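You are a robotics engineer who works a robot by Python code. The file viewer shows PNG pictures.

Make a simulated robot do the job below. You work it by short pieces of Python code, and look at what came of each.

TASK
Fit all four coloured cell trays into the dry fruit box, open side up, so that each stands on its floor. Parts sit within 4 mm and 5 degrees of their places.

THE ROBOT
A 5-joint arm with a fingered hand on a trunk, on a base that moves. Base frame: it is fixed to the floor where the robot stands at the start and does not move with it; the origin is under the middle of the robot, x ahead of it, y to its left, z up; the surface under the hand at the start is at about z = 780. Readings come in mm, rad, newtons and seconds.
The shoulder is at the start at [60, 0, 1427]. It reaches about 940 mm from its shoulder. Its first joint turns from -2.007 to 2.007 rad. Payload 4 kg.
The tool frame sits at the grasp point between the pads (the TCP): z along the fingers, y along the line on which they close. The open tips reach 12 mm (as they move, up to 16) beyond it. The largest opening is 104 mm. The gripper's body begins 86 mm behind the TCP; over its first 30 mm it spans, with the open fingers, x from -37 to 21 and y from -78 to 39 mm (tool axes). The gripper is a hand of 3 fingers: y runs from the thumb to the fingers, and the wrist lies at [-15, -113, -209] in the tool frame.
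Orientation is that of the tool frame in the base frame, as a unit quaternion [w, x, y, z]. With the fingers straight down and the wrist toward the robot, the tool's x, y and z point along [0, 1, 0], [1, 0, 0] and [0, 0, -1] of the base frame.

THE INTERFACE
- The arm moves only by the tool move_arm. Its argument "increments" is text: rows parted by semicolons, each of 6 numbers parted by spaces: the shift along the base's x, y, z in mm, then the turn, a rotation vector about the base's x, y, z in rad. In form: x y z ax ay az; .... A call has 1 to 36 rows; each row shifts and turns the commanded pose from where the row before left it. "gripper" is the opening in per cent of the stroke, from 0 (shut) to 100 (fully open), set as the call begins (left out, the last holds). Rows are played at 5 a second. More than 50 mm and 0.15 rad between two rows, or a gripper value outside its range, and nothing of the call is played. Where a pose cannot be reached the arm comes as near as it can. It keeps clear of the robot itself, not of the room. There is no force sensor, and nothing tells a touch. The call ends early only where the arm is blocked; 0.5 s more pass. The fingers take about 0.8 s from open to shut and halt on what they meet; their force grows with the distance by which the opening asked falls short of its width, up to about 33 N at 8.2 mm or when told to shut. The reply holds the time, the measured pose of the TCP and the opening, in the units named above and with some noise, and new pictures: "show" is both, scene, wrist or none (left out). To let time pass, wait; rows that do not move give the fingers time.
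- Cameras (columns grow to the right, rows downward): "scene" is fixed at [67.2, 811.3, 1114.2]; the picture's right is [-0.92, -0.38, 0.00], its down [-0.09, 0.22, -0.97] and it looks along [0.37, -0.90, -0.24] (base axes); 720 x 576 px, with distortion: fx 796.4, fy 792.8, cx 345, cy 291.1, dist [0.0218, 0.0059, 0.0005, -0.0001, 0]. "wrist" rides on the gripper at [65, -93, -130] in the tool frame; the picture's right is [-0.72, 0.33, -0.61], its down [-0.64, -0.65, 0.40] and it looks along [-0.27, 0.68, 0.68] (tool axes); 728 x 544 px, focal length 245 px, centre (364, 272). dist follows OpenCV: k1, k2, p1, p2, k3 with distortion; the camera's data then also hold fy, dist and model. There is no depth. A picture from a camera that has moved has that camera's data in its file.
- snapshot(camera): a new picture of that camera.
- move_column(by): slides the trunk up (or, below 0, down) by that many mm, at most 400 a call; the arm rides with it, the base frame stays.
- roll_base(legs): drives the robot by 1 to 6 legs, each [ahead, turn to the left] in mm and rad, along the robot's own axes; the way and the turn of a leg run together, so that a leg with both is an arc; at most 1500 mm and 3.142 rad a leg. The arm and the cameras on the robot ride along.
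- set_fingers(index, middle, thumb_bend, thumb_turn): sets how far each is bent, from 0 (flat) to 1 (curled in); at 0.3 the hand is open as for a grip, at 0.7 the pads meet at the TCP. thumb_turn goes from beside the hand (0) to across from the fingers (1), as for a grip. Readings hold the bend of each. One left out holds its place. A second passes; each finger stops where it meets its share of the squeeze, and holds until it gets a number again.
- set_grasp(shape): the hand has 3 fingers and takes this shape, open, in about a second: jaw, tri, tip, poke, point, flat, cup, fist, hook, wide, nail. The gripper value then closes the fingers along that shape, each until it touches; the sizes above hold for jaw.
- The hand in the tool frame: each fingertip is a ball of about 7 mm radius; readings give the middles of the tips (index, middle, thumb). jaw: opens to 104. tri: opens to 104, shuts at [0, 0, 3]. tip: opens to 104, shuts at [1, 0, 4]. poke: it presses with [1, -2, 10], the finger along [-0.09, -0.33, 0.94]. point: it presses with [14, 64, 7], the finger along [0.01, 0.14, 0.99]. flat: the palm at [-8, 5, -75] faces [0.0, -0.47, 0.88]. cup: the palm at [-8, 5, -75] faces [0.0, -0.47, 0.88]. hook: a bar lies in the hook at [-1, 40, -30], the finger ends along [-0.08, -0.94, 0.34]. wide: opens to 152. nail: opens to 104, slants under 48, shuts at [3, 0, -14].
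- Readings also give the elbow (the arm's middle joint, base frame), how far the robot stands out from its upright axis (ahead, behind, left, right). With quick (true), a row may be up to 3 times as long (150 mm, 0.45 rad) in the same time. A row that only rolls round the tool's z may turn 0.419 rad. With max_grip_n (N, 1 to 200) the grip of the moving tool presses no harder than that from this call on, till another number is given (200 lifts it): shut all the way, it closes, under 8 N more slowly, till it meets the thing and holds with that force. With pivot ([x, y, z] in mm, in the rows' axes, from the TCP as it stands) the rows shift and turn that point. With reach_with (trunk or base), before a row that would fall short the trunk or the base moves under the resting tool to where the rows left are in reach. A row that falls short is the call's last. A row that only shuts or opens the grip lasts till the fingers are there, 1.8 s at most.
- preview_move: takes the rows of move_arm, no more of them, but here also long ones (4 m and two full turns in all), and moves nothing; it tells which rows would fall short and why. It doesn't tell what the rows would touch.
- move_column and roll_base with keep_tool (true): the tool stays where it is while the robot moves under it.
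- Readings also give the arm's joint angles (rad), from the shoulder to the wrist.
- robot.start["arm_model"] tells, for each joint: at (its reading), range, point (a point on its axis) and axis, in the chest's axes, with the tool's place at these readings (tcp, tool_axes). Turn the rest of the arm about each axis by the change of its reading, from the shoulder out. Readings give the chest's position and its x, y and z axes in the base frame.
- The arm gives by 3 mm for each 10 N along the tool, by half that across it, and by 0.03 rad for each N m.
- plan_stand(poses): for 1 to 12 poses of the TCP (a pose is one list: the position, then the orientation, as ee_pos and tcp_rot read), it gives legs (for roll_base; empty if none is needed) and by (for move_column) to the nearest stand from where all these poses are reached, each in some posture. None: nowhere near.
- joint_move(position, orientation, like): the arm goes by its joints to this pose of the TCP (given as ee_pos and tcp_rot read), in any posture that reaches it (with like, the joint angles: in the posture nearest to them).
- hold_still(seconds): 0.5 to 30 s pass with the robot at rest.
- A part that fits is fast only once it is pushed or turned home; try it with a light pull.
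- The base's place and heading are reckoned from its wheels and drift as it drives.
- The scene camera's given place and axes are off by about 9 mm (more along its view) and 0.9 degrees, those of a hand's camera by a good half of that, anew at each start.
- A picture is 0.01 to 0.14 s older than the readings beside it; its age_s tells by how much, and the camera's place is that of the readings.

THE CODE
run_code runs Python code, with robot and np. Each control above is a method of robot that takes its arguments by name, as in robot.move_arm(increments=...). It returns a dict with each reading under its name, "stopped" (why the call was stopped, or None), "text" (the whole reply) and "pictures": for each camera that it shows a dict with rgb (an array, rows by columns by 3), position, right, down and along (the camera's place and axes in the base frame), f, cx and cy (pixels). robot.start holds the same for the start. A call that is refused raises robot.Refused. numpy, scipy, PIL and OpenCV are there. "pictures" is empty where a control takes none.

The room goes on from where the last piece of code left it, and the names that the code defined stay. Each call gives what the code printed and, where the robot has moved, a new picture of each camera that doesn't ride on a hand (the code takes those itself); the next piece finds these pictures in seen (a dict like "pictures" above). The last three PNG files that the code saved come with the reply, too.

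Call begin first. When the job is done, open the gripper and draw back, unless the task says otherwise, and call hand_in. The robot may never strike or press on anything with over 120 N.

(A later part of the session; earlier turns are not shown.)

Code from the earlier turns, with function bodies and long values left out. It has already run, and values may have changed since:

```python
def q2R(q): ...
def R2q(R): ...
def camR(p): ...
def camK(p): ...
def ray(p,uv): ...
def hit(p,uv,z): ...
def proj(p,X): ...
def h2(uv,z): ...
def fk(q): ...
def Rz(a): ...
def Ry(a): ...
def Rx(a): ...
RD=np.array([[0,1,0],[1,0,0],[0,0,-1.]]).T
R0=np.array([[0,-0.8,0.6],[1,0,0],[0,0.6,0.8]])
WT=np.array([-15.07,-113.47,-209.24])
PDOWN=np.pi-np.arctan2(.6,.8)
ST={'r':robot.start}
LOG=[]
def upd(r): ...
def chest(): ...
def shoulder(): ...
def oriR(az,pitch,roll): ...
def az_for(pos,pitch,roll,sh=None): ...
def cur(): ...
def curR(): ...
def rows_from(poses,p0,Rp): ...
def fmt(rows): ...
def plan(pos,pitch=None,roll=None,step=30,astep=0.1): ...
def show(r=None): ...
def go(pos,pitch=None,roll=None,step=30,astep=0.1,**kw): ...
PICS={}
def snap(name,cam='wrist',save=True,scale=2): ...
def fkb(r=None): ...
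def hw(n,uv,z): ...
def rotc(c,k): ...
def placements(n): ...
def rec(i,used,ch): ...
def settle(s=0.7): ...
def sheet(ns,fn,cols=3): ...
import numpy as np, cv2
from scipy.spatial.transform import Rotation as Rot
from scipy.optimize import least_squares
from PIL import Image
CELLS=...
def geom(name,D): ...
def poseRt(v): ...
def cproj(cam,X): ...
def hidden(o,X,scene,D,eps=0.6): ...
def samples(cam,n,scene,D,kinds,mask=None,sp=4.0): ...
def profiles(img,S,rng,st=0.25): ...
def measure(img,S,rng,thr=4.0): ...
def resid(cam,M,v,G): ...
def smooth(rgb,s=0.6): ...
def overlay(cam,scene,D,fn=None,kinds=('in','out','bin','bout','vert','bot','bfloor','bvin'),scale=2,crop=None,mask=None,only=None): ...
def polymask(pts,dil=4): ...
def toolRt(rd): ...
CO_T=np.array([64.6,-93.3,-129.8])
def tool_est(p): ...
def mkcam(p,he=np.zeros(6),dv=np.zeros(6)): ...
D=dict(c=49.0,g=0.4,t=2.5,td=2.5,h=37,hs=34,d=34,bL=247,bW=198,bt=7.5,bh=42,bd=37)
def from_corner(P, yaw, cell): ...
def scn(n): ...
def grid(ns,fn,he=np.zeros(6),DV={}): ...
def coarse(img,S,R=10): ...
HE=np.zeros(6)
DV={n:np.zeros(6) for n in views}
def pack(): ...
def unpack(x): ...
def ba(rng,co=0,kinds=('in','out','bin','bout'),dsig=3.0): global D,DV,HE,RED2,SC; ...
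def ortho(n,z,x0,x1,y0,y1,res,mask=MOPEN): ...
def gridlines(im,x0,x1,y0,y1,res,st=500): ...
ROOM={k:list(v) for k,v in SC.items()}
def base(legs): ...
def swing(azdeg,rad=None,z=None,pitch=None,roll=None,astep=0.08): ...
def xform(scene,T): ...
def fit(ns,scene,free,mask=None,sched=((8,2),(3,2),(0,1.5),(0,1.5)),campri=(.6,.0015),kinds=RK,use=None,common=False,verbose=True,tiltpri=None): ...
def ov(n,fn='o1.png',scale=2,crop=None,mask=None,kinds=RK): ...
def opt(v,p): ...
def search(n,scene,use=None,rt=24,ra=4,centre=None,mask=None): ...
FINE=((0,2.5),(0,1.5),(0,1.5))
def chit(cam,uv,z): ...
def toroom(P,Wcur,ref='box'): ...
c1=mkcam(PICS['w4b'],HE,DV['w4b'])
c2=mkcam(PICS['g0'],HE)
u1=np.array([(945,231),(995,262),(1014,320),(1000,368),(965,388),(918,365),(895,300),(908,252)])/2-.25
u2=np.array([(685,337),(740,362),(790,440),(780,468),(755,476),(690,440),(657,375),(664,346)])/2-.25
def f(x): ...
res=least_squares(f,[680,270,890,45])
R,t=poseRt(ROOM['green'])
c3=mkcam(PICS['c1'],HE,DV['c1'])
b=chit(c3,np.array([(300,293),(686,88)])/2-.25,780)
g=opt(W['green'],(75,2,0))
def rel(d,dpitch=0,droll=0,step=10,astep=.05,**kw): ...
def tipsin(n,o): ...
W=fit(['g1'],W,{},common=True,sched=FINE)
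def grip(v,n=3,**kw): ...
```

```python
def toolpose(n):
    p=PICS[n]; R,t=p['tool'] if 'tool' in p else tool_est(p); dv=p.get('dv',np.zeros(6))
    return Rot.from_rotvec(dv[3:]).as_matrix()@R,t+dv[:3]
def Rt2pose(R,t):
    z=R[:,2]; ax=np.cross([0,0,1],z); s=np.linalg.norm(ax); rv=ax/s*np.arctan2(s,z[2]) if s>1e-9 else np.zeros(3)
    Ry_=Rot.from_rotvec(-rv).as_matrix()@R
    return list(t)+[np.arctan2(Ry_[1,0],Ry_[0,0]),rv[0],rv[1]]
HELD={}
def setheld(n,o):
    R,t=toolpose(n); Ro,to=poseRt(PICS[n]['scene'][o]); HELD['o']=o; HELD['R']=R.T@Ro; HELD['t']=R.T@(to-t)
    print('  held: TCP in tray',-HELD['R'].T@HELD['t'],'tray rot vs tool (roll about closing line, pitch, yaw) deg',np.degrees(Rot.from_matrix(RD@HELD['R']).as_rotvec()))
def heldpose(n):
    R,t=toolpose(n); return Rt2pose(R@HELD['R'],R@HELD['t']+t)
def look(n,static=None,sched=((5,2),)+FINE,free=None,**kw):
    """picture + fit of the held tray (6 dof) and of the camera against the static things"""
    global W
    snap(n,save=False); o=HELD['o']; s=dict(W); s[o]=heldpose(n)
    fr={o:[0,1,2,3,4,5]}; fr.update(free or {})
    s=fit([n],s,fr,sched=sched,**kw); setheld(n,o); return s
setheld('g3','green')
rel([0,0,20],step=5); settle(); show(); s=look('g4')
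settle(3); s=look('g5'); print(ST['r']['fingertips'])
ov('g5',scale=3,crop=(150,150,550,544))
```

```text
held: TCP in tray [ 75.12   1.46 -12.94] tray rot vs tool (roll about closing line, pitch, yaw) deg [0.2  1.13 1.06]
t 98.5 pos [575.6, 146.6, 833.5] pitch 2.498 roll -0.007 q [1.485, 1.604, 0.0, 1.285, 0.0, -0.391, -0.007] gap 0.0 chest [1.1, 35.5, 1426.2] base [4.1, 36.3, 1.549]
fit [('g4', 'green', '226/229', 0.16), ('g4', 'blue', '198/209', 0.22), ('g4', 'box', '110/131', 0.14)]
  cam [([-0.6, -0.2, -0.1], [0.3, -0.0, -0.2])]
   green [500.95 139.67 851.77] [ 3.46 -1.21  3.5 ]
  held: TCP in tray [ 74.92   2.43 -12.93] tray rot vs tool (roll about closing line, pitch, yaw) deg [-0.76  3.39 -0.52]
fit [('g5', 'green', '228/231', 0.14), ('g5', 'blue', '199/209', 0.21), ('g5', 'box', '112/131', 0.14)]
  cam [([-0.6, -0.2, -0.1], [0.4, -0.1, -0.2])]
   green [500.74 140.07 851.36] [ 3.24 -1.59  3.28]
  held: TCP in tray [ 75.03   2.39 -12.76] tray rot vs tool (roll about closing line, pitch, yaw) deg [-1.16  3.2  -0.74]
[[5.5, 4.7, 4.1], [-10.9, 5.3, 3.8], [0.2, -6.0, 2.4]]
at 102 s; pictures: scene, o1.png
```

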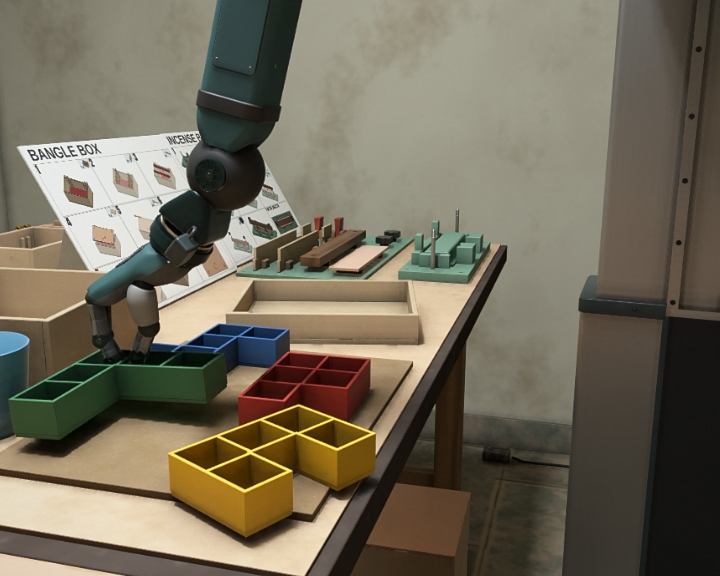

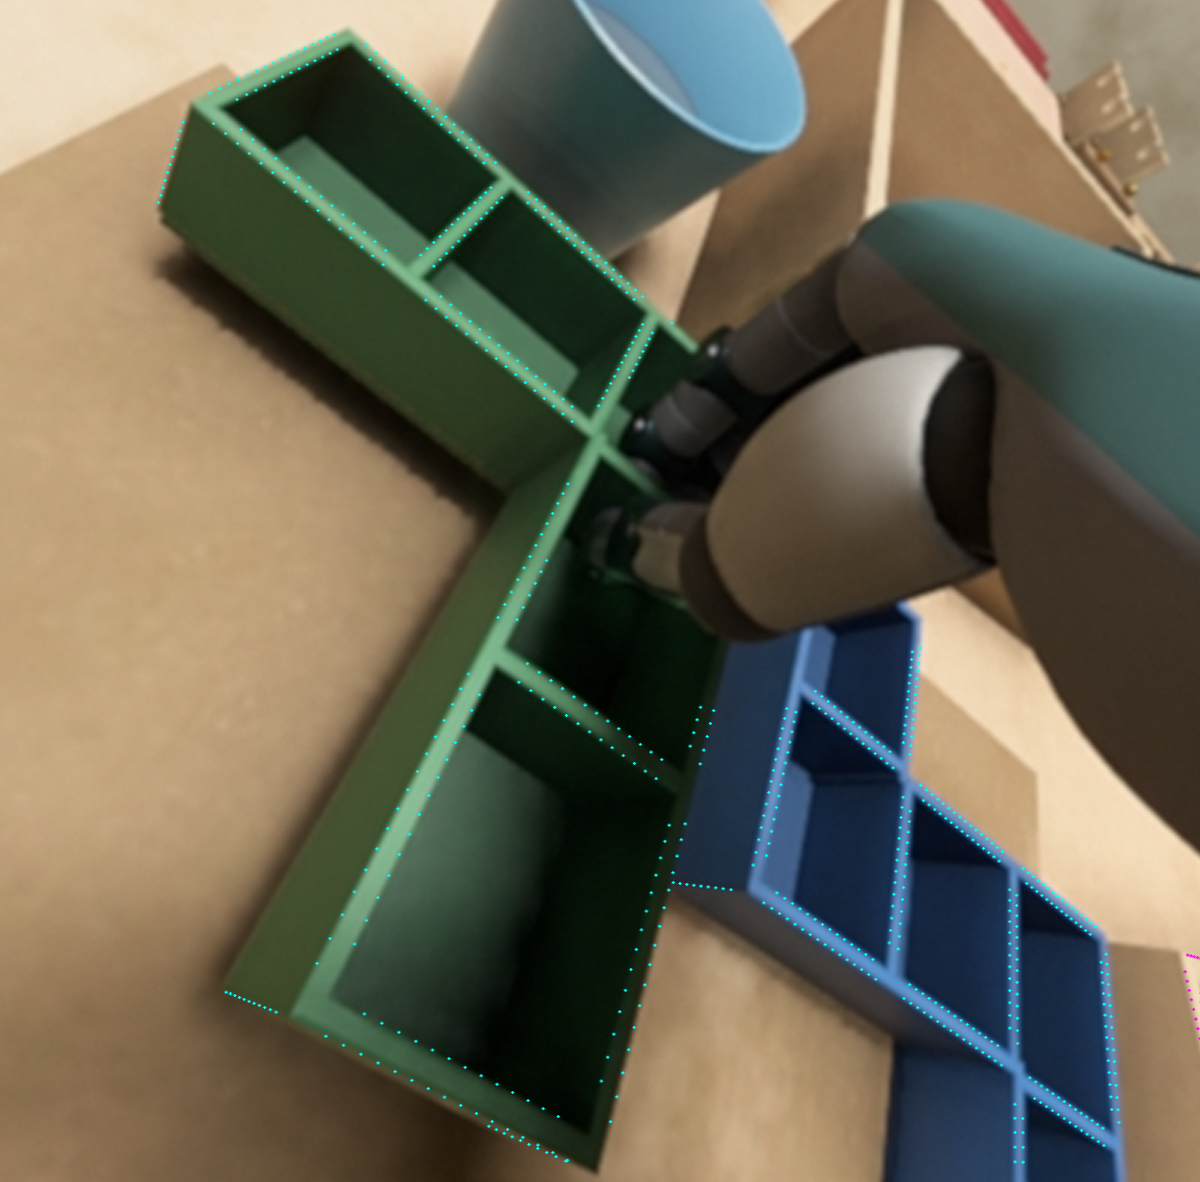

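```python
settle(8); s=look('g6'); print(ST['r']['fingertips'])
```

```text
fit [('g6', 'green', '228/231', 0.14), ('g6', 'blue', '198/209', 0.22), ('g6', 'box', '112/131', 0.16)]
  cam [([-0.6, -0.2, -0.1], [0.3, -0.1, -0.2])]
   green [500.75 140.09 851.34] [ 3.24 -1.6   3.28]
  held: TCP in tray [ 75.02   2.39 -12.75] tray rot vs tool (roll about closing line, pitch, yaw) deg [-1.16  3.2  -0.74]
[[5.5, 4.7, 4.1], [-10.9, 5.3, 3.8], [0.2, -6.0, 2.4]]
at 110 s; pictures: scene
```

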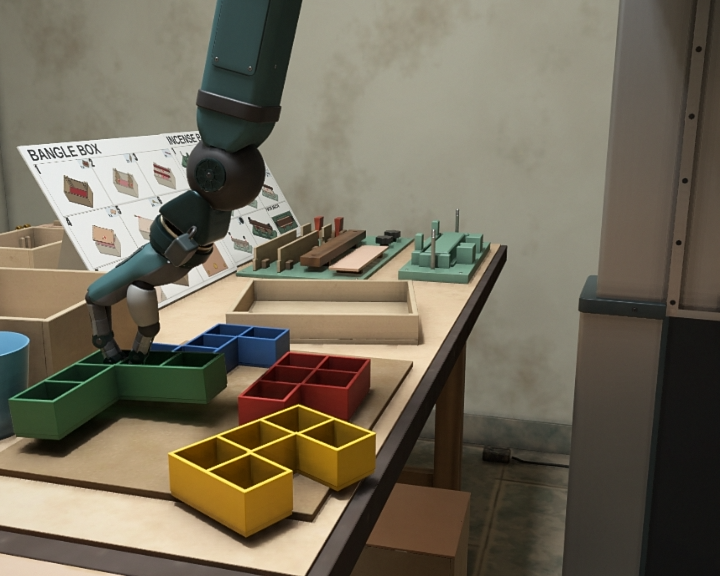

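```python
SOL={'green':(0,2,0),'blue':(0,2,1),'red':(0,0,0),'yellow':(1,2,2)}
def slot(o,box,du=0,dv=0,dz=0):
    k,i,j=SOL[o]; p=opt(box,((i-2)*50+du,(j-1.5)*50+dv,0)); return [p[0],p[1],box[2]-D['bd']+40+dz,box[3]+k*np.pi/2]
def toolfor(v):
    Ro,to=poseRt(v); R=Ro@HELD['R'].T; return R,to-R@HELD['t']
def need(R,t,verbose=True):
    az,pi,ro=Rot.from_matrix(R@R0.T).as_euler('ZYZ'); w=t+R@WT; n=np.array([-np.sin(az),np.cos(az)]); sh=shoulder(); h=chest()[1]
    e=n@(w[:2]-sh[:2]); s=e/(n@[np.cos(h),np.sin(h)])
    if verbose: print('  need az %.2f pitch %.3f roll %.3f; side error %.1f -> drive %.1f; az from here %.2f; wrist dist %.0f'%(np.degrees(az),pi,ro,e,s,np.degrees(az_for(t,pi,ro)),np.linalg.norm(w-sh)))
    return az,pi,ro,e,s
rel([0,0,70],step=14); rel([-140,-10,80],step=20); show()
base([[-45,0]])
base([[0,-np.radians(44)]])
swing(15,astep=.06); base([[0,-np.radians(60)]])
swing(20,astep=.06); show(); s=look('g7',use=['green'])
```

```text
t 113.5 pos [435.1, 139.1, 985.5] pitch 2.498 roll -0.005 q [1.485, 1.091, 0.0, 2.147, 0.0, -0.74, -0.005] gap 0.0 chest [0.9, 35.5, 1426.2] base [4.1, 36.3, 1.549]
t 115.0 pos [433.7, 94.5, 984.4] pitch 2.500 roll -0.005 q [1.484, 1.091, 0.0, 2.147, 0.0, -0.738, -0.005] gap 0.0 chest [-0.1, -9.7, 1426.8] base [-2.6, -11.5, 1.553]
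   heading 88.81 shoulder [ 1.15 50.29] out [286.0, 286.0, 326.0, 480.0]
t 117.3 pos [386.2, -232.5, 984.6] pitch 2.500 roll -0.005 q [1.485, 1.089, 0.0, 2.149, 0.0, -0.738, -0.005] gap 0.0 chest [-0.6, -10.6, 1427.2] base [0.8, -8.3, 0.793]
   heading 45.60 shoulder [41.38 32.27] out [286.0, 286.0, 326.0, 480.0]
t 123.9 pos [376.3, -321.1, 983.6] pitch 2.494 roll -0.005 q [0.565, 1.094, 0.0, 2.142, 0.0, -0.742, -0.005] gap 0.0 chest [-0.5, -10.2, 1427.2] base [-3.8, -4.8, -0.224]
   heading -12.64 shoulder [ 58.04 -23.33] out [479.0, 286.0, 326.0, 326.0]
t 128.8 pos [468.7, 124.3, 982.0] pitch 2.496 roll -0.005 q [-0.531, 1.096, 0.0, 2.14, 0.0, -0.74, -0.005] gap 0.0 chest [-0.6, -10.2, 1427.2] base [-3.7, -4.8, -0.224]
fit [('g7', 'green', '173/226', 0.34)]
  cam [([0.0, -0.0, -0.0], [0.0, 0.0, 0.0])]
   green [397.35 100.89 999.11] [16.35 -2.09  2.49]
  held: TCP in tray [ 75.62   3.2  -13.09] tray rot vs tool (roll about closing line, pitch, yaw) deg [-1.06  2.93 -1.73]
at 129 s; pictures: scene
```

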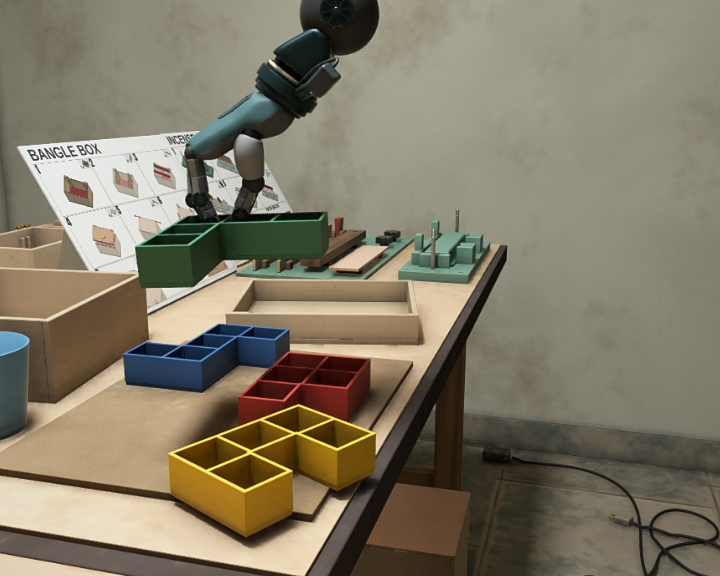

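```python
base([[0,-np.radians(40)]])
swing(18,astep=.06); base([[0,-np.radians(37.5)]])
swing(0,astep=.06); settle(); show()
def reloc(n,use,rt=30,ra=5,scene=None):
    """common planar drift of the static things, from picture n"""
    global W
    s=dict(scene or W)
    if HELD.get('o'): s[HELD['o']]=heldpose(n)
    T=search(n,s,use=use,rt=rt,ra=ra); s2=xform(s,T)
    if HELD.get('o'): s2[HELD['o']]=s[HELD['o']]
    s3=fit([n],s2,{},common=True,use=use,sched=FINE); W=s3
    sh=shoulder(); c,h=chest(); dy=ROOM['box'][3]-W['box'][3]
    print('  room: base',toroom(c,W)[:2],'heading %.1f'%np.degrees(h+dy),'shoulder',toroom(sh,W)[:2])
def drift_guess():
    h=chest()[1]; a=-0.0203*h; c=np.array([500,0.]); return xform(ROOM,np.r_[Rz(a)[:2,:2]@c-c,a])
snap('g8',save=False); reloc('g8',['blue','red','box'],scene=drift_guess()); s=look('g8'); ov('g8')
```

```text
t 131.6 pos [449.0, -199.8, 982.6] pitch 2.498 roll -0.005 q [-0.532, 1.096, 0.0, 2.142, 0.0, -0.74, -0.005] gap 0.7 chest [-0.4, -10.2, 1427.2] base [-2.6, -12.4, -0.9]
   heading -51.51 shoulder [ 36.94 -57.16] out [475.0, 286.0, 326.0, 326.0]
t 136.4 pos [414.3, -211.6, 982.3] pitch 2.498 roll -0.005 q [-1.178, 1.096, 0.0, 2.142, 0.0, -0.74, -0.005] gap 0.0 chest [1.1, -10.3, 1426.7] base [-2.0, -11.8, -1.542]
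   heading -88.43 shoulder [  2.74 -70.28] out [286.0, 286.0, 452.0, 326.0]
t 138.9 pos [438.0, -69.3, 983.9] pitch 2.496 roll -0.005 q [-1.51, 1.096, 0.0, 2.142, 0.0, -0.742, -0.005] gap 0.0 chest [1.1, -10.1, 1426.7] base [-2.0, -11.7, -1.542]
search [ -0.58 -10.  ] -1.2 score 4.09
fit [('g8', 'blue', '22/57', 0.63), ('g8', 'red', '191/248', 0.27), ('g8', 'box', '77/219', 0.19)]
  common [-0.26  0.11] 0.05
  cam [([0.0, 0.0, -0.2], [-0.3, 0.1, -0.0])]
  room: base [  1.72 -10.23] heading -89.0 shoulder [  2.74 -70.22]
fit [('g8', 'green', '37/228', 0.27), ('g8', 'blue', '27/67', 0.57), ('g8', 'red', '191/248', 0.26), ('g8', 'box', '77/216', 0.19)]
  cam [([0.0, -0.0, -0.2], [-0.4, 0.1, 0.0])]
   green [ 365.06  -67.87 1001.93] [-2.76 -1.86  1.47]
  held: TCP in tray [ 73.21   2.29 -16.76] tray rot vs tool (roll about closing line, pitch, yaw) deg [-1.76  1.41 -1.11]
at 139 s; pictures: scene, o1.png
```

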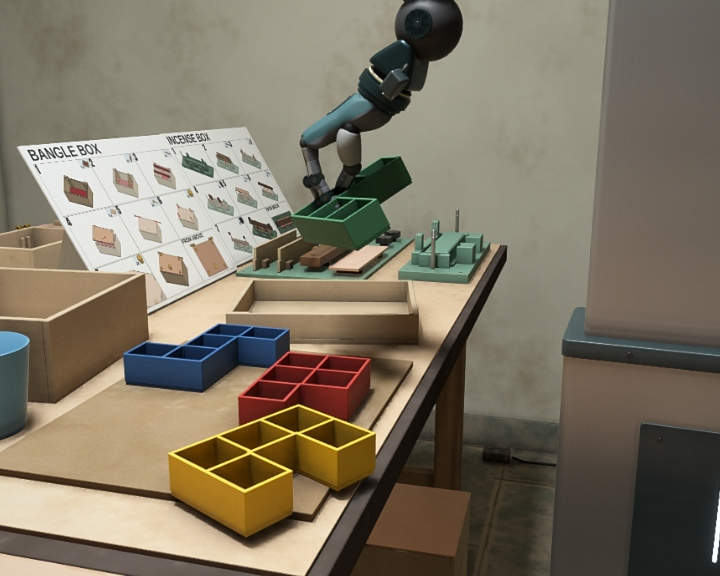

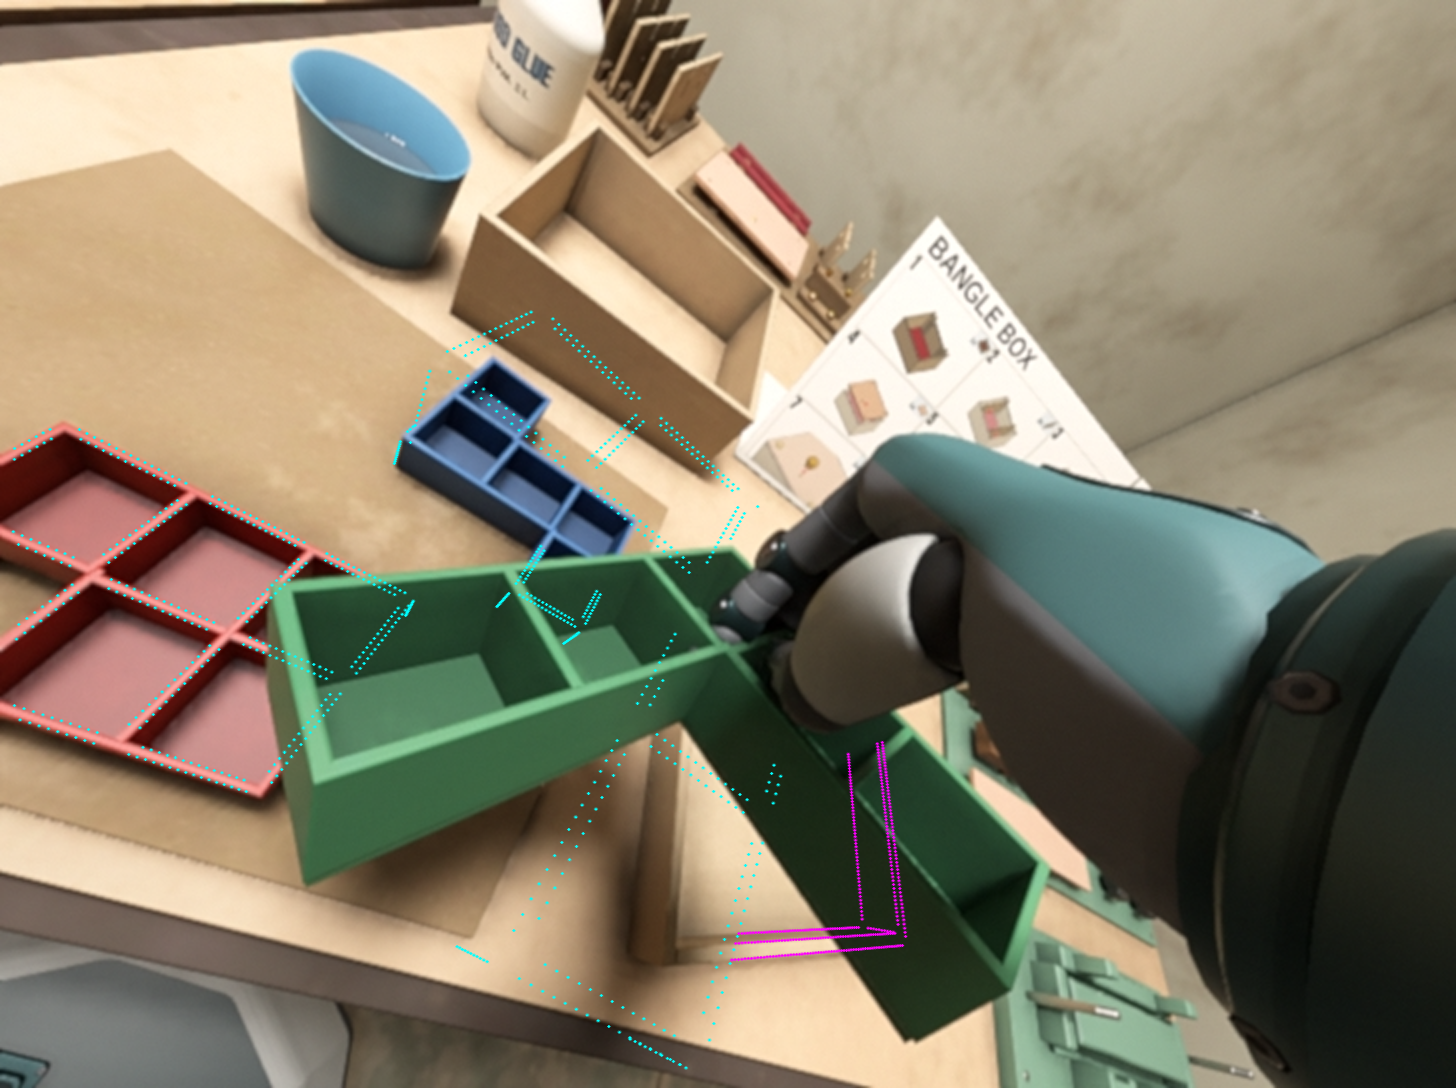

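```python
for l in LOG[-14:]: print(l['time'],l['finger_gap'],l['fingertips'],l['bend'])
def pnp(n,o,P,uv,init):
    cam=mkcam(PICS[n],HE); uv=np.array(uv)/2-.25; P=np.array(P,float)
    def f(v):
        R,t=poseRt(v); return (cproj(cam,P@R.T+t)-uv).ravel()
    res=least_squares(f,init,x_scale=[1,1,1,.01,.01,.01]); print('pnp',res.x[:3],np.degrees(res.x[3:]),np.abs(res.fun).max()); return list(res.x)
v=pnp('g8','green',[(124.5,124.5,0),(75.5,124.5,0),(75.5,124.5,-38),(-24.5,24.5,0),(-24.5,-24.5,0),(-24.5,24.5,-38),(124.5,-24.5,0)],[(274,585),(316,778),(308,884),(1010,990),(1048,870),(912,1040),(735,548)],heldpose('g8'))
s=dict(W); s['green']=v; s=fit(['g8'],s,{'green':[0,1,2,3,4,5]},sched=((3,2),)+FINE); setheld('g8','green'); tipsin('g8','green'); ov('g8')
Image.fromarray(cv2.resize(seen['scene']['rgb'][60:290,250:480],None,fx=5,fy=5,interpolation=cv2.INTER_CUBIC)).save('o2.png')
```

```text
101.5 0.0 [[5.5, 4.7, 4.1], [-10.9, 5.3, 3.8], [0.2, -6.0, 2.4]] [0.7, 0.7, 0.71, 1.0]
109.5 0.0 [[5.5, 4.7, 4.1], [-10.9, 5.3, 3.8], [0.2, -6.0, 2.4]] [0.7, 0.7, 0.71, 1.0]
110.9 0.0 [[5.5, 4.7, 4.1], [-10.9, 5.3, 3.8], [0.2, -6.0, 2.4]] [0.7, 0.7, 0.71, 1.0]
113.5 0.0 [[6.0, 5.1, 2.4], [-10.3, 5.2, 2.1], [1.0, -5.8, 2.1]] [0.71, 0.71, 0.7, 1.0]
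115.0 0.0 [[6.0, 5.1, 2.4], [-10.3, 5.2, 2.1], [-0.6, -6.0, 2.3]] [0.71, 0.71, 0.7, 1.0]
117.3 0.0 [[6.0, 5.1, 2.4], [-10.3, 5.2, 2.1], [-0.6, -6.0, 2.3]] [0.71, 0.71, 0.7, 1.0]
120.9 0.0 [[6.0, 5.1, 2.4], [-12.8, 5.2, 3.4], [1.4, -6.1, 2.1]] [0.71, 0.71, 0.7, 1.0]
123.9 0.0 [[6.0, 5.1, 2.4], [-9.6, 5.4, 2.3], [-0.4, -5.9, 2.1]] [0.71, 0.71, 0.7, 1.0]
128.8 0.0 [[6.0, 5.1, 2.4], [-12.7, 4.6, 3.3], [-0.4, -5.9, 2.1]] [0.71, 0.71, 0.7, 1.0]
131.6 0.7 [[6.1, 2.7, 1.6], [-6.4, 7.5, 3.3], [-5.3, -5.8, 2.7]] [0.72, 0.69, 0.7, 1.0]
134.1 0.0 [[4.5, -7.3, -1.0], [-12.9, 6.2, 4.9], [-21.7, 5.1, -6.1]] [0.74, 0.7, 0.74, 1.0]
136.4 0.0 [[4.2, -7.0, -1.9], [-12.9, 6.2, 4.9], [-21.7, 5.1, -6.1]] [0.75, 0.7, 0.74, 1.0]
138.2 0.0 [[4.2, -7.0, -1.9], [-12.9, 6.2, 4.9], [-21.7, 5.1, -6.1]] [0.75, 0.7, 0.74, 1.0]
138.9 0.0 [[4.2, -7.0, -1.9], [-12.9, 6.2, 4.9], [-21.7, 5.1, -6.1]] [0.75, 0.7, 0.74, 1.0]
pnp [ 403.97 -132.41 1031.7 ] [ 49.47 -18.29  21.14] 3.554950043159863
fit [('g8', 'green', '194/219', 0.2), ('g8', 'blue', '217/251', 0.29), ('g8', 'red', '179/179', 0.28), ('g8', 'box', '115/142', 0.19)]
  cam [([-0.0, 0.0, -0.4], [-0.2, -0.0, -0.3])]
   green [ 403.58 -132.98 1030.77] [ 49.86 -17.49  21.54]
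  held: TCP in tray [ 84.73  11.93 -11.17] tray rot vs tool (roll about closing line, pitch, yaw) deg [-7.28 27.67 50.52]
TCP in green [ 84.73  11.93 -11.17] tips [[83.1, 20.1, -10.7], [81.1, -1.5, -17.2], [69.3, -5.2, -10.5]] rot err deg [  7.28 -27.67 -50.52]
at 139 s; pictures: o1.png, o2.png
```

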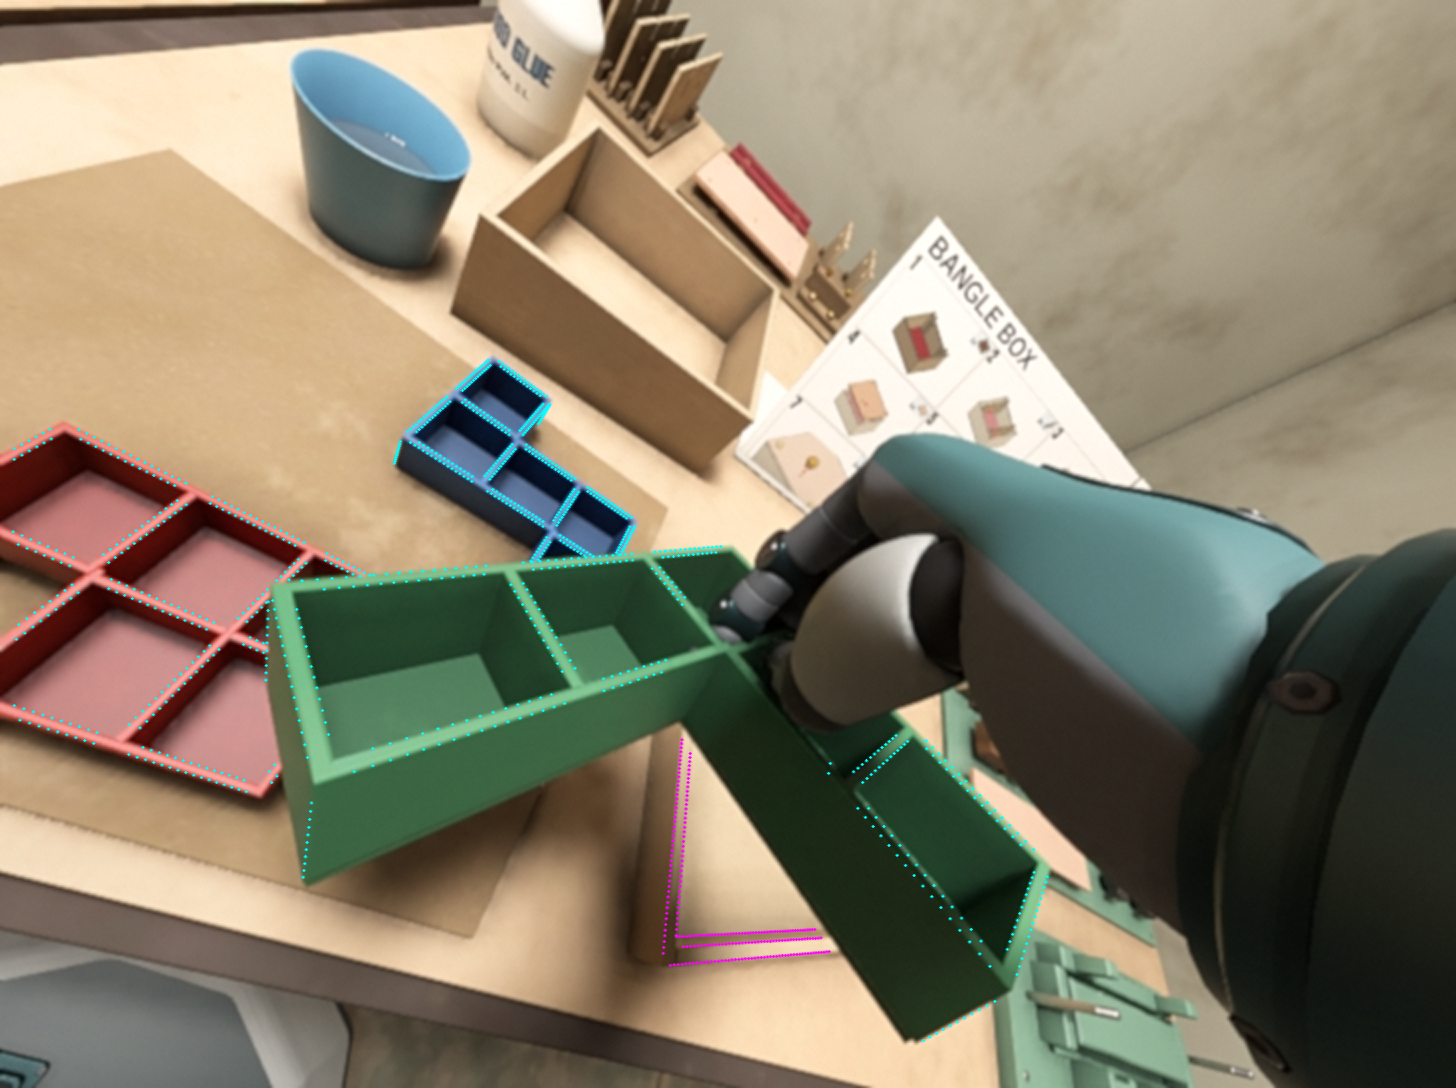

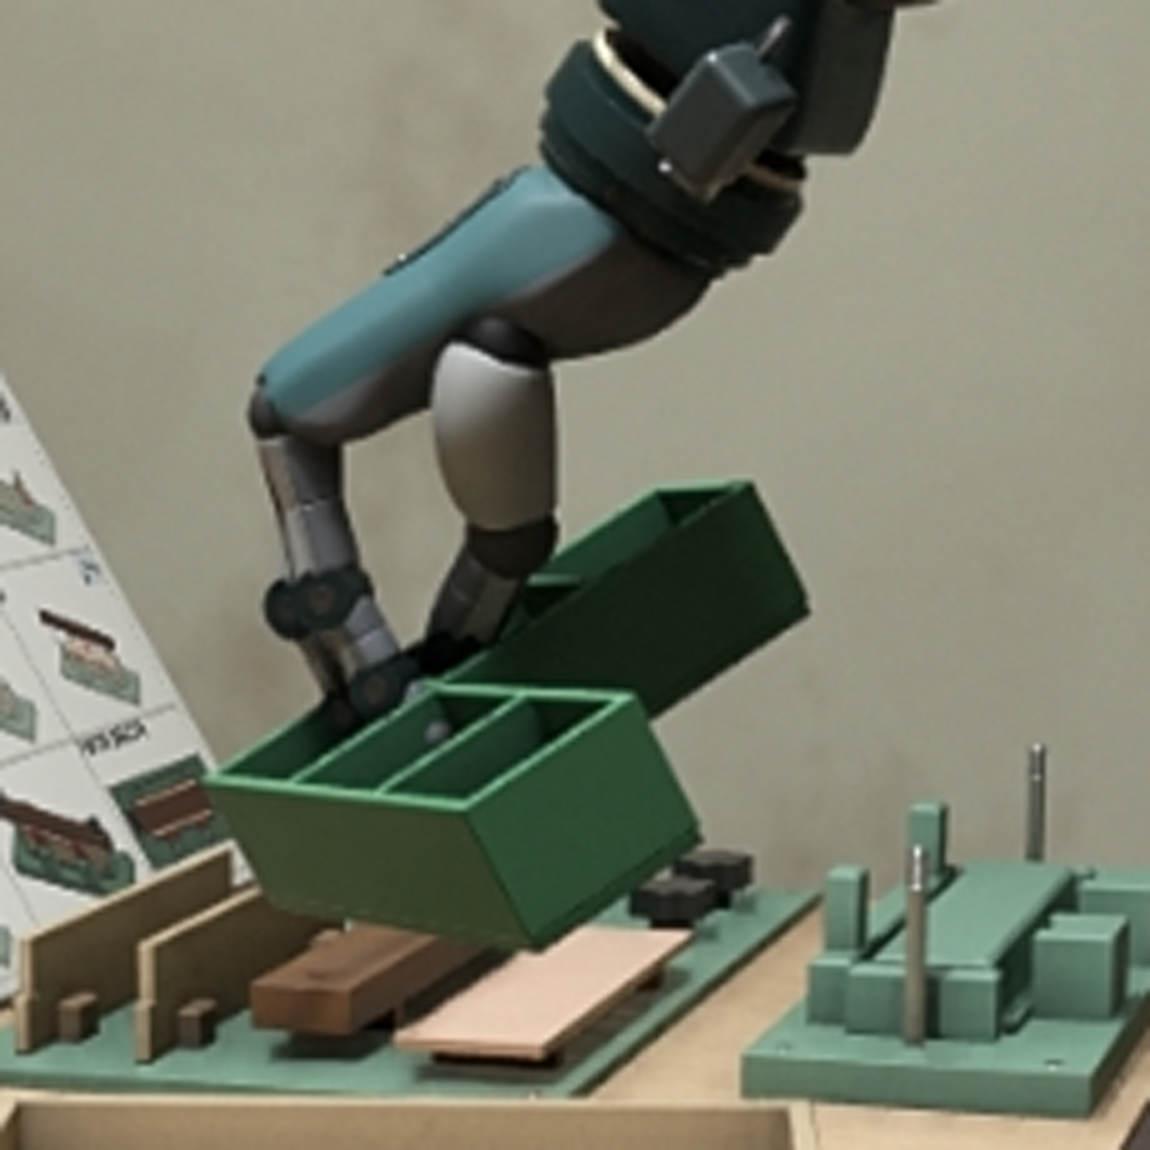

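```python
from scipy.optimize import brentq
def outline(o,z=(0,-40)):
    P=[]
    for i,j in CELLS[o]:
        for a in(-24.5,24.5):
            for b in(-24.5,24.5):
                for zz in z: P.append((i*50+a,j*50+b,zz))
    return np.array(P)
def inbox(o,v,box):
    R,t=poseRt(v); Rb,tb=poseRt(box); P=(outline(o)@R.T+t-tb)@Rb
    return P
def level_at(pt,target,y0):
    """level pose of the held tray with its point pt at target, yaw as the arm gives it"""
    def mk(y): t=np.array(target)-Rz(y)@np.array(pt); return list(t)+[y]
    y=brentq(lambda y:need(*toolfor(mk(y)),verbose=False)[3],y0-.7,y0+.7); return mk(y)
for u,vv in((0,0),(10,-10),(0,-15),(20,0)):
    tgt=opt(W['box'],(u,vv,40-D['bd'])); v=level_at((50,50,0),tgt,0.3); P=inbox('green',v,W['box'])
    print((u,vv),'yaw rel box %.1f'%np.degrees(v[3]-W['box'][3]),P.min(0),P.max(0)); R,t=toolfor(v); need(R,t); print('  tcp',t,'cam',t+R@CO_T)
```

```text
(0, 0) yaw rel box -4.9 [-80.59 -80.59 -34.63] [80.59 72.05  5.37]
  need az -22.34 pitch 2.091 roll 0.355; side error -0.0 -> drive 0.0; az from here -22.34; wrist dist 622
  tcp [ 567.39 -273.8   817.16] cam [ 473.4  -170.9   918.66]
(10, -10) yaw rel box -5.0 [-70.66 -90.66 -34.63] [90.66 62.02  5.37]
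  need az -22.40 pitch 2.091 roll 0.355; side error 0.0 -> drive -0.0; az from here -22.40; wrist dist 631
  tcp [ 580.21 -279.76  817.16] cam [ 486.32 -176.76  918.66]
(0, -15) yaw rel box -6.0 [-81.91 -96.91 -34.63] [81.91 56.41  5.37]
  need az -23.48 pitch 2.091 roll 0.355; side error -0.0 -> drive 0.0; az from here -23.48; wrist dist 628
  tcp [ 572.04 -288.73  817.16] cam [ 480.1  -183.98  918.66]
(20, 0) yaw rel box -3.5 [-58.94 -78.94 -34.63] [98.94 72.79  5.37]
  need az -20.97 pitch 2.091 roll 0.355; side error 0.0 -> drive -0.0; az from here -20.97; wrist dist 633
  tcp [ 586.8  -265.81  817.16] cam [ 490.36 -165.19  918.66]
at 139 s; pictures: none, as the robot has not moved
```

```python
v=level_at((50,50,0),opt(W['box'],(10,0,40-D['bd'])),0.3); R,t=toolfor(v); az,pi,ro,_,_=need(R,t)
p0,pi0,ro0=cur(); tg=t+[0,0,65]
go((p0+tg)/2,(pi0+pi)/2,(ro0+ro)/2,step=8,astep=.025); show(); print(ST['r']['fingertips'])
tp=np.array(ST['r']['fingertips'])
if abs(tp[2,0]+21.7)<4:
    go(tg,pi,ro,step=8,astep=.025); settle(); show(); print(ST['r']['fingertips'])
s=look('g9'); ov('g9'); P=inbox('green',s['green'],s['box']); print(P.min(0),P.max(0))
```

```text
need az -21.65 pitch 2.091 roll 0.355; side error 0.0 -> drive -0.0; az from here -21.65; wrist dist 627
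t 144.7 pos [506.5, -171.1, 932.4] pitch 2.291 roll 0.171 q [-1.306, 1.337, 0.0, 1.855, 0.0, -0.901, 0.171] gap 0.0 chest [1.1, -10.3, 1426.7] base [-2.0, -11.8, -1.542]
[[5.4, -7.6, -2.6], [-12.9, 6.2, 4.9], [-20.2, 5.5, -5.9]]
t 149.9 pos [578.9, -270.9, 883.1] pitch 2.087 roll 0.354 q [-1.166, 1.628, 0.0, 1.388, 0.0, -0.929, 0.354] gap 0.0 chest [1.1, -10.3, 1426.7] base [-2.0, -11.8, -1.542]
[[5.3, -6.5, -1.7], [-12.9, 6.2, 4.9], [-20.7, 4.8, -6.3]]
fit [('g9', 'green', '205/219', 0.18), ('g9', 'box', '89/90', 0.33)]
  cam [([-0.1, 0.1, 0.1], [0.4, 0.3, 0.5])]
   green [ 500.61 -306.58  893.52] [16.64  0.12 -0.04]
  held: TCP in tray [ 84.67  12.01 -10.94] tray rot vs tool (roll about closing line, pitch, yaw) deg [-7.04 27.77 50.88]
[-68.66 -80.85  30.48] [89.56 71.03 70.93]
at 150 s; pictures: scene, o1.png
```

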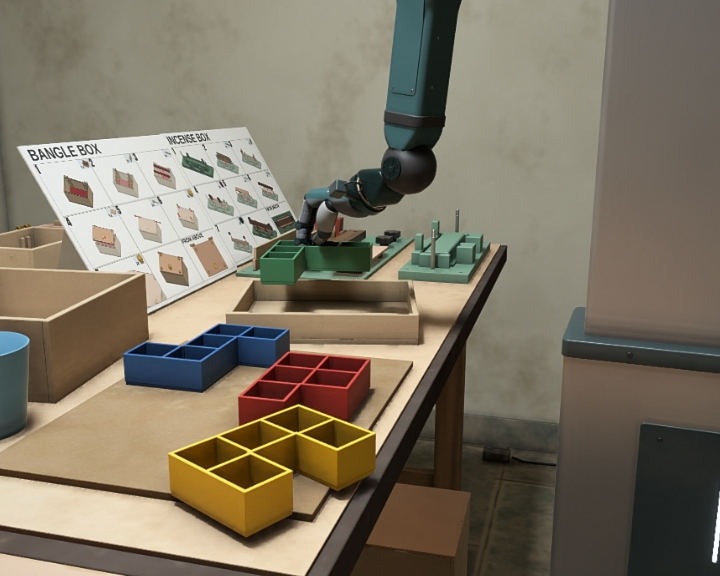

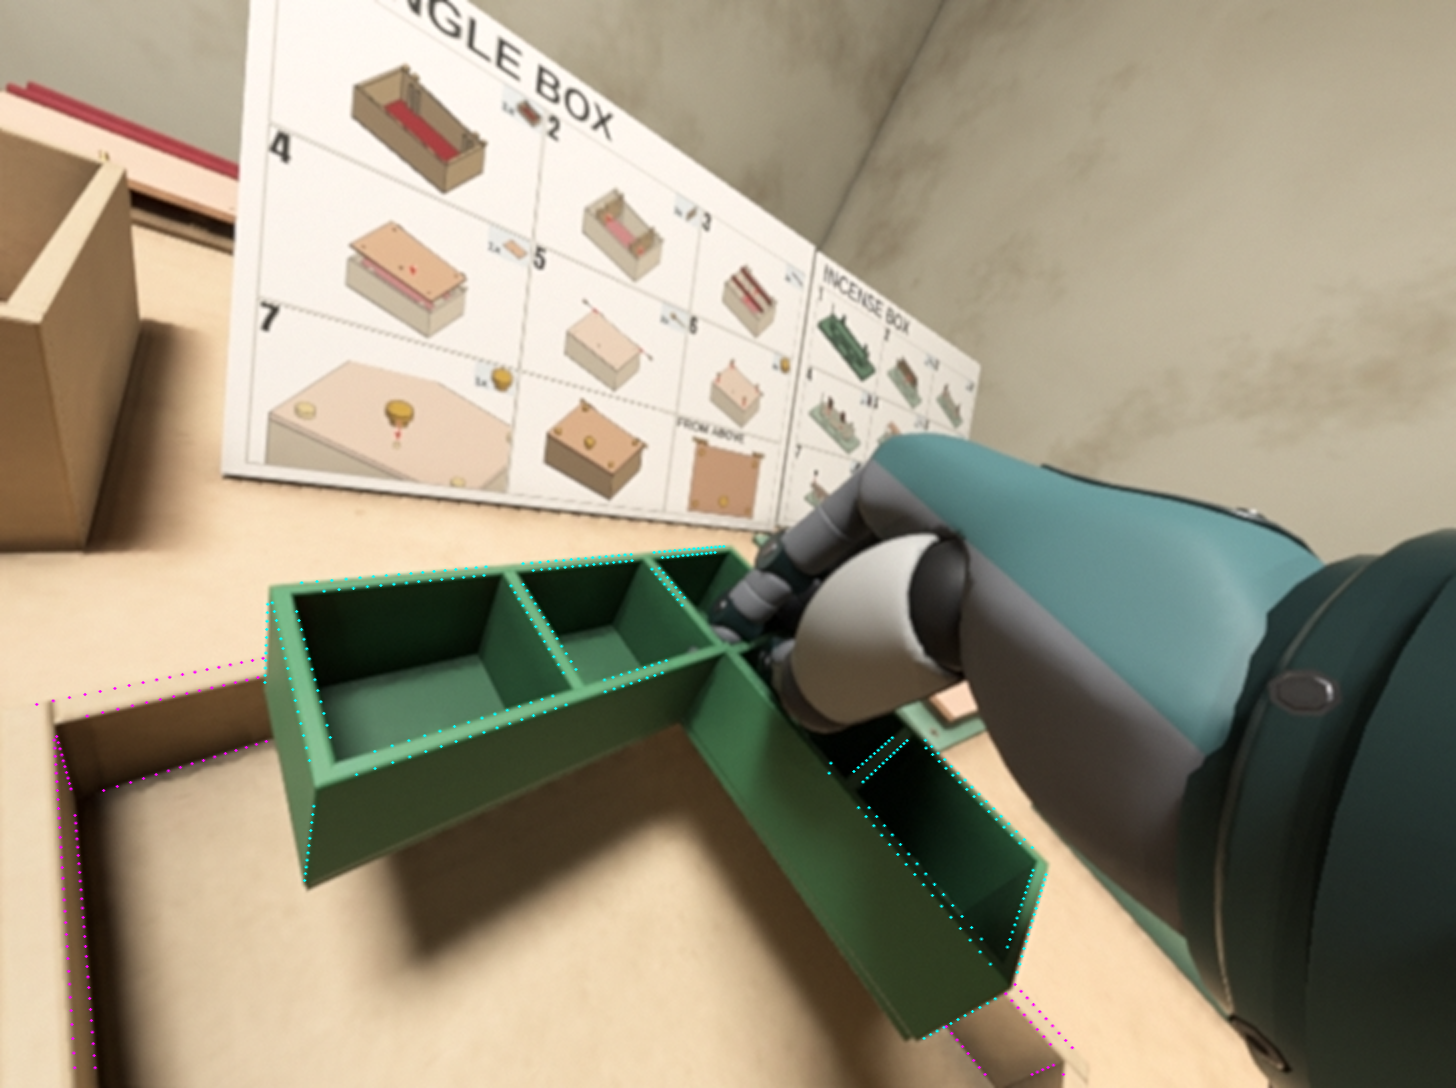

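```python
W=s
v=level_at((50,50,0),opt(W['box'],(38,-12,40-D['bd'])),0.3); P=inbox('green',v,W['box']); print(P.min(0),P.max(0),np.degrees(v[3]-W['box'][3]))
R,t=toolfor(v); az,pi,ro,_,_=need(R,t)
go(t+[0,0,48],pi,ro,step=8,astep=.025); settle(); show()
s=look('g10'); P=inbox('green',s['green'],s['box']); print(P.min(0),P.max(0))
if P[:,0].max()<122 and P[:,1].min()>-97:
    rel([0,0,-42],step=6); settle(); show(); s=look('g11'); P=inbox('green',s['green'],s['box']); print(P.min(0),P.max(0)); ov('g11')
```

```text
[-39.93 -89.93 -34.63] [115.93  61.21   5.37] -2.703661290252037
  need az -20.62 pitch 2.089 roll 0.353; side error 0.0 -> drive -0.0; az from here -20.62; wrist dist 647
t 152.0 pos [607.7, -270.1, 865.9] pitch 2.084 roll 0.358 q [-1.183, 1.707, 0.0, 1.211, 0.0, -0.834, 0.358] gap 0.0 chest [1.1, -10.3, 1426.7] base [-2.0, -11.8, -1.542]
fit [('g10', 'green', '201/219', 0.19), ('g10', 'box', '48/49', 0.2)]
  cam [([0.0, 0.2, -0.2], [0.3, -0.2, -0.3])]
   green [ 530.41 -307.78  875.95] [18.18  0.99 -0.26]
  held: TCP in tray [ 84.82  11.78 -11.27] tray rot vs tool (roll about closing line, pitch, yaw) deg [-6.14 27.84 51.4 ]
[-40.49 -89.01  12.39] [114.26  62.26  56.05]
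t 154.5 pos [606.0, -270.1, 821.3] pitch 2.086 roll 0.358 q [-1.182, 1.859, 0.0, 1.012, 0.0, -0.785, 0.358] gap 0.0 chest [1.1, -10.3, 1426.7] base [-2.0, -11.8, -1.542]
fit [('g11', 'green', '187/219', 0.23), ('g11', 'box', '120/147', 0.45)]
  cam [([0.4, -0.1, 0.4], [0.4, 0.4, -0.4])]
   green [ 529.48 -308.    833.31] [17.93  0.77 -0.15]
  held: TCP in tray [ 84.72  11.79 -11.34] tray rot vs tool (roll about closing line, pitch, yaw) deg [-6.38 27.9  51.28]
[-41.54 -89.43 -30.11] [113.72  61.92  12.66]
at 155 s; pictures: scene, o1.png
```

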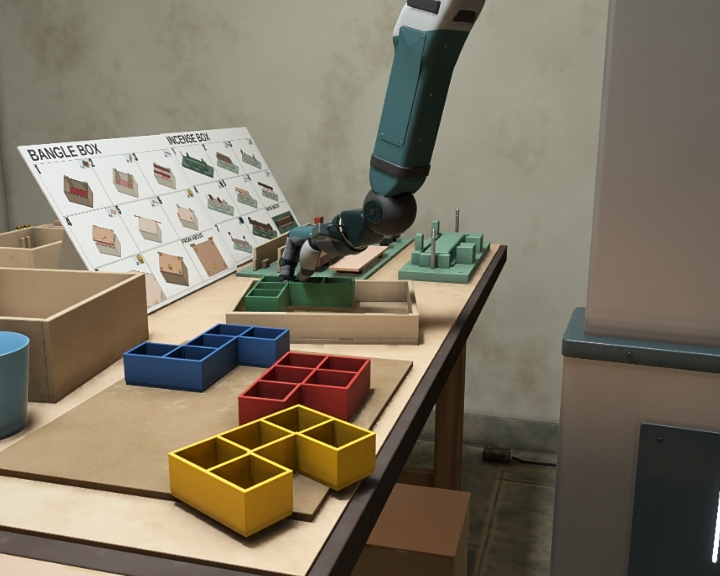

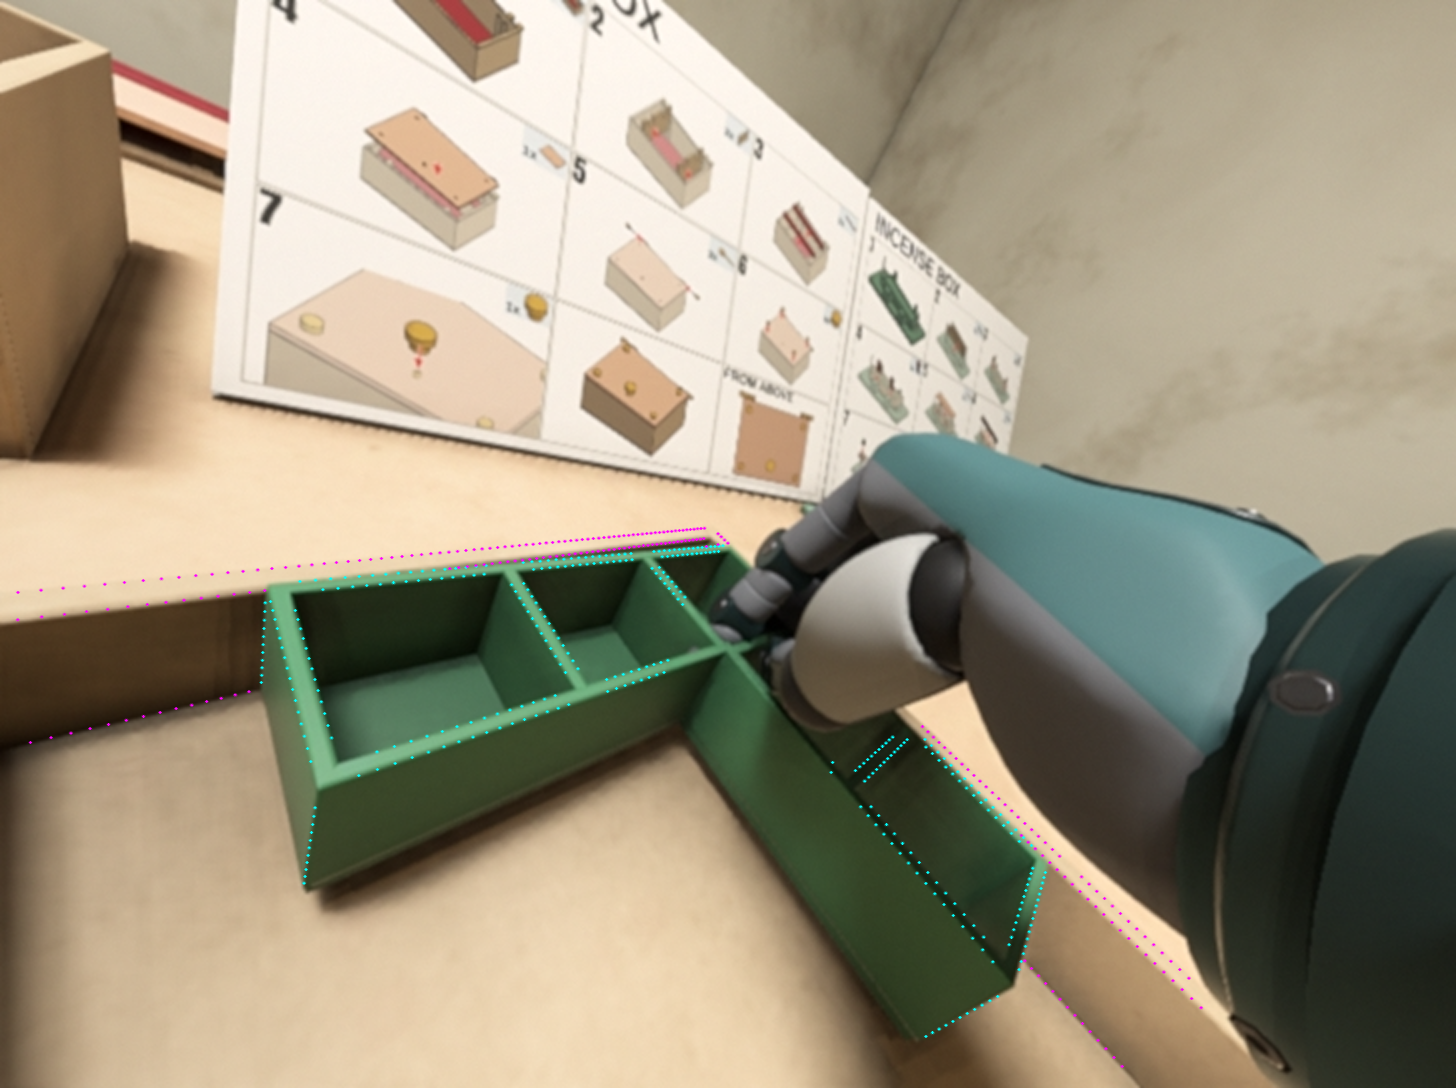

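```python
Rb=poseRt(W['box'])[0]
rel(Rb@[-20,6,0],step=6); rel([0,0,-5.5],step=2); settle(); s=look('g12'); P=inbox('green',s['green'],s['box']); print(P.min(0),P.max(0)); print(ST['r']['fingertips'])
rel([0,0,-1.5],step=2); settle(); s=look('g13'); P=inbox('green',s['green'],s['box']); print(P.min(0),P.max(0)); print(ST['r']['fingertips']); ov('g13')
```

```text
fit [('g12', 'green', '189/219', 0.27), ('g12', 'box', '113/151', 0.26)]
  cam [([0.4, 0.2, 0.3], [0.5, 0.2, -0.3])]
   green [ 507.72 -307.41  828.44] [17.24  0.62 -0.19]
  held: TCP in tray [ 84.69  11.78 -11.46] tray rot vs tool (roll about closing line, pitch, yaw) deg [-6.39 27.85 51.25]
[-62.03 -82.8  -34.91] [94.92 68.94  7.43]
[[5.3, -7.6, -2.2], [-12.9, 6.2, 4.9], [-20.7, 4.8, -6.3]]
fit [('g13', 'green', '189/219', 0.28), ('g13', 'box', '112/148', 0.28)]
  cam [([-0.2, 0.1, -0.9], [0.2, 0.3, -0.0])]
   green [ 508.92 -308.05  826.44] [17.22  0.57 -0.29]
  held: TCP in tray [ 84.69  11.79 -11.46] tray rot vs tool (roll about closing line, pitch, yaw) deg [-6.4  27.81 51.23]
[-61.13 -83.87 -36.91] [95.92 67.84  5.45]
[[5.3, -7.6, -2.2], [-12.9, 6.2, 4.9], [-20.7, 4.8, -6.3]]
at 159 s; pictures: scene, o1.png
```

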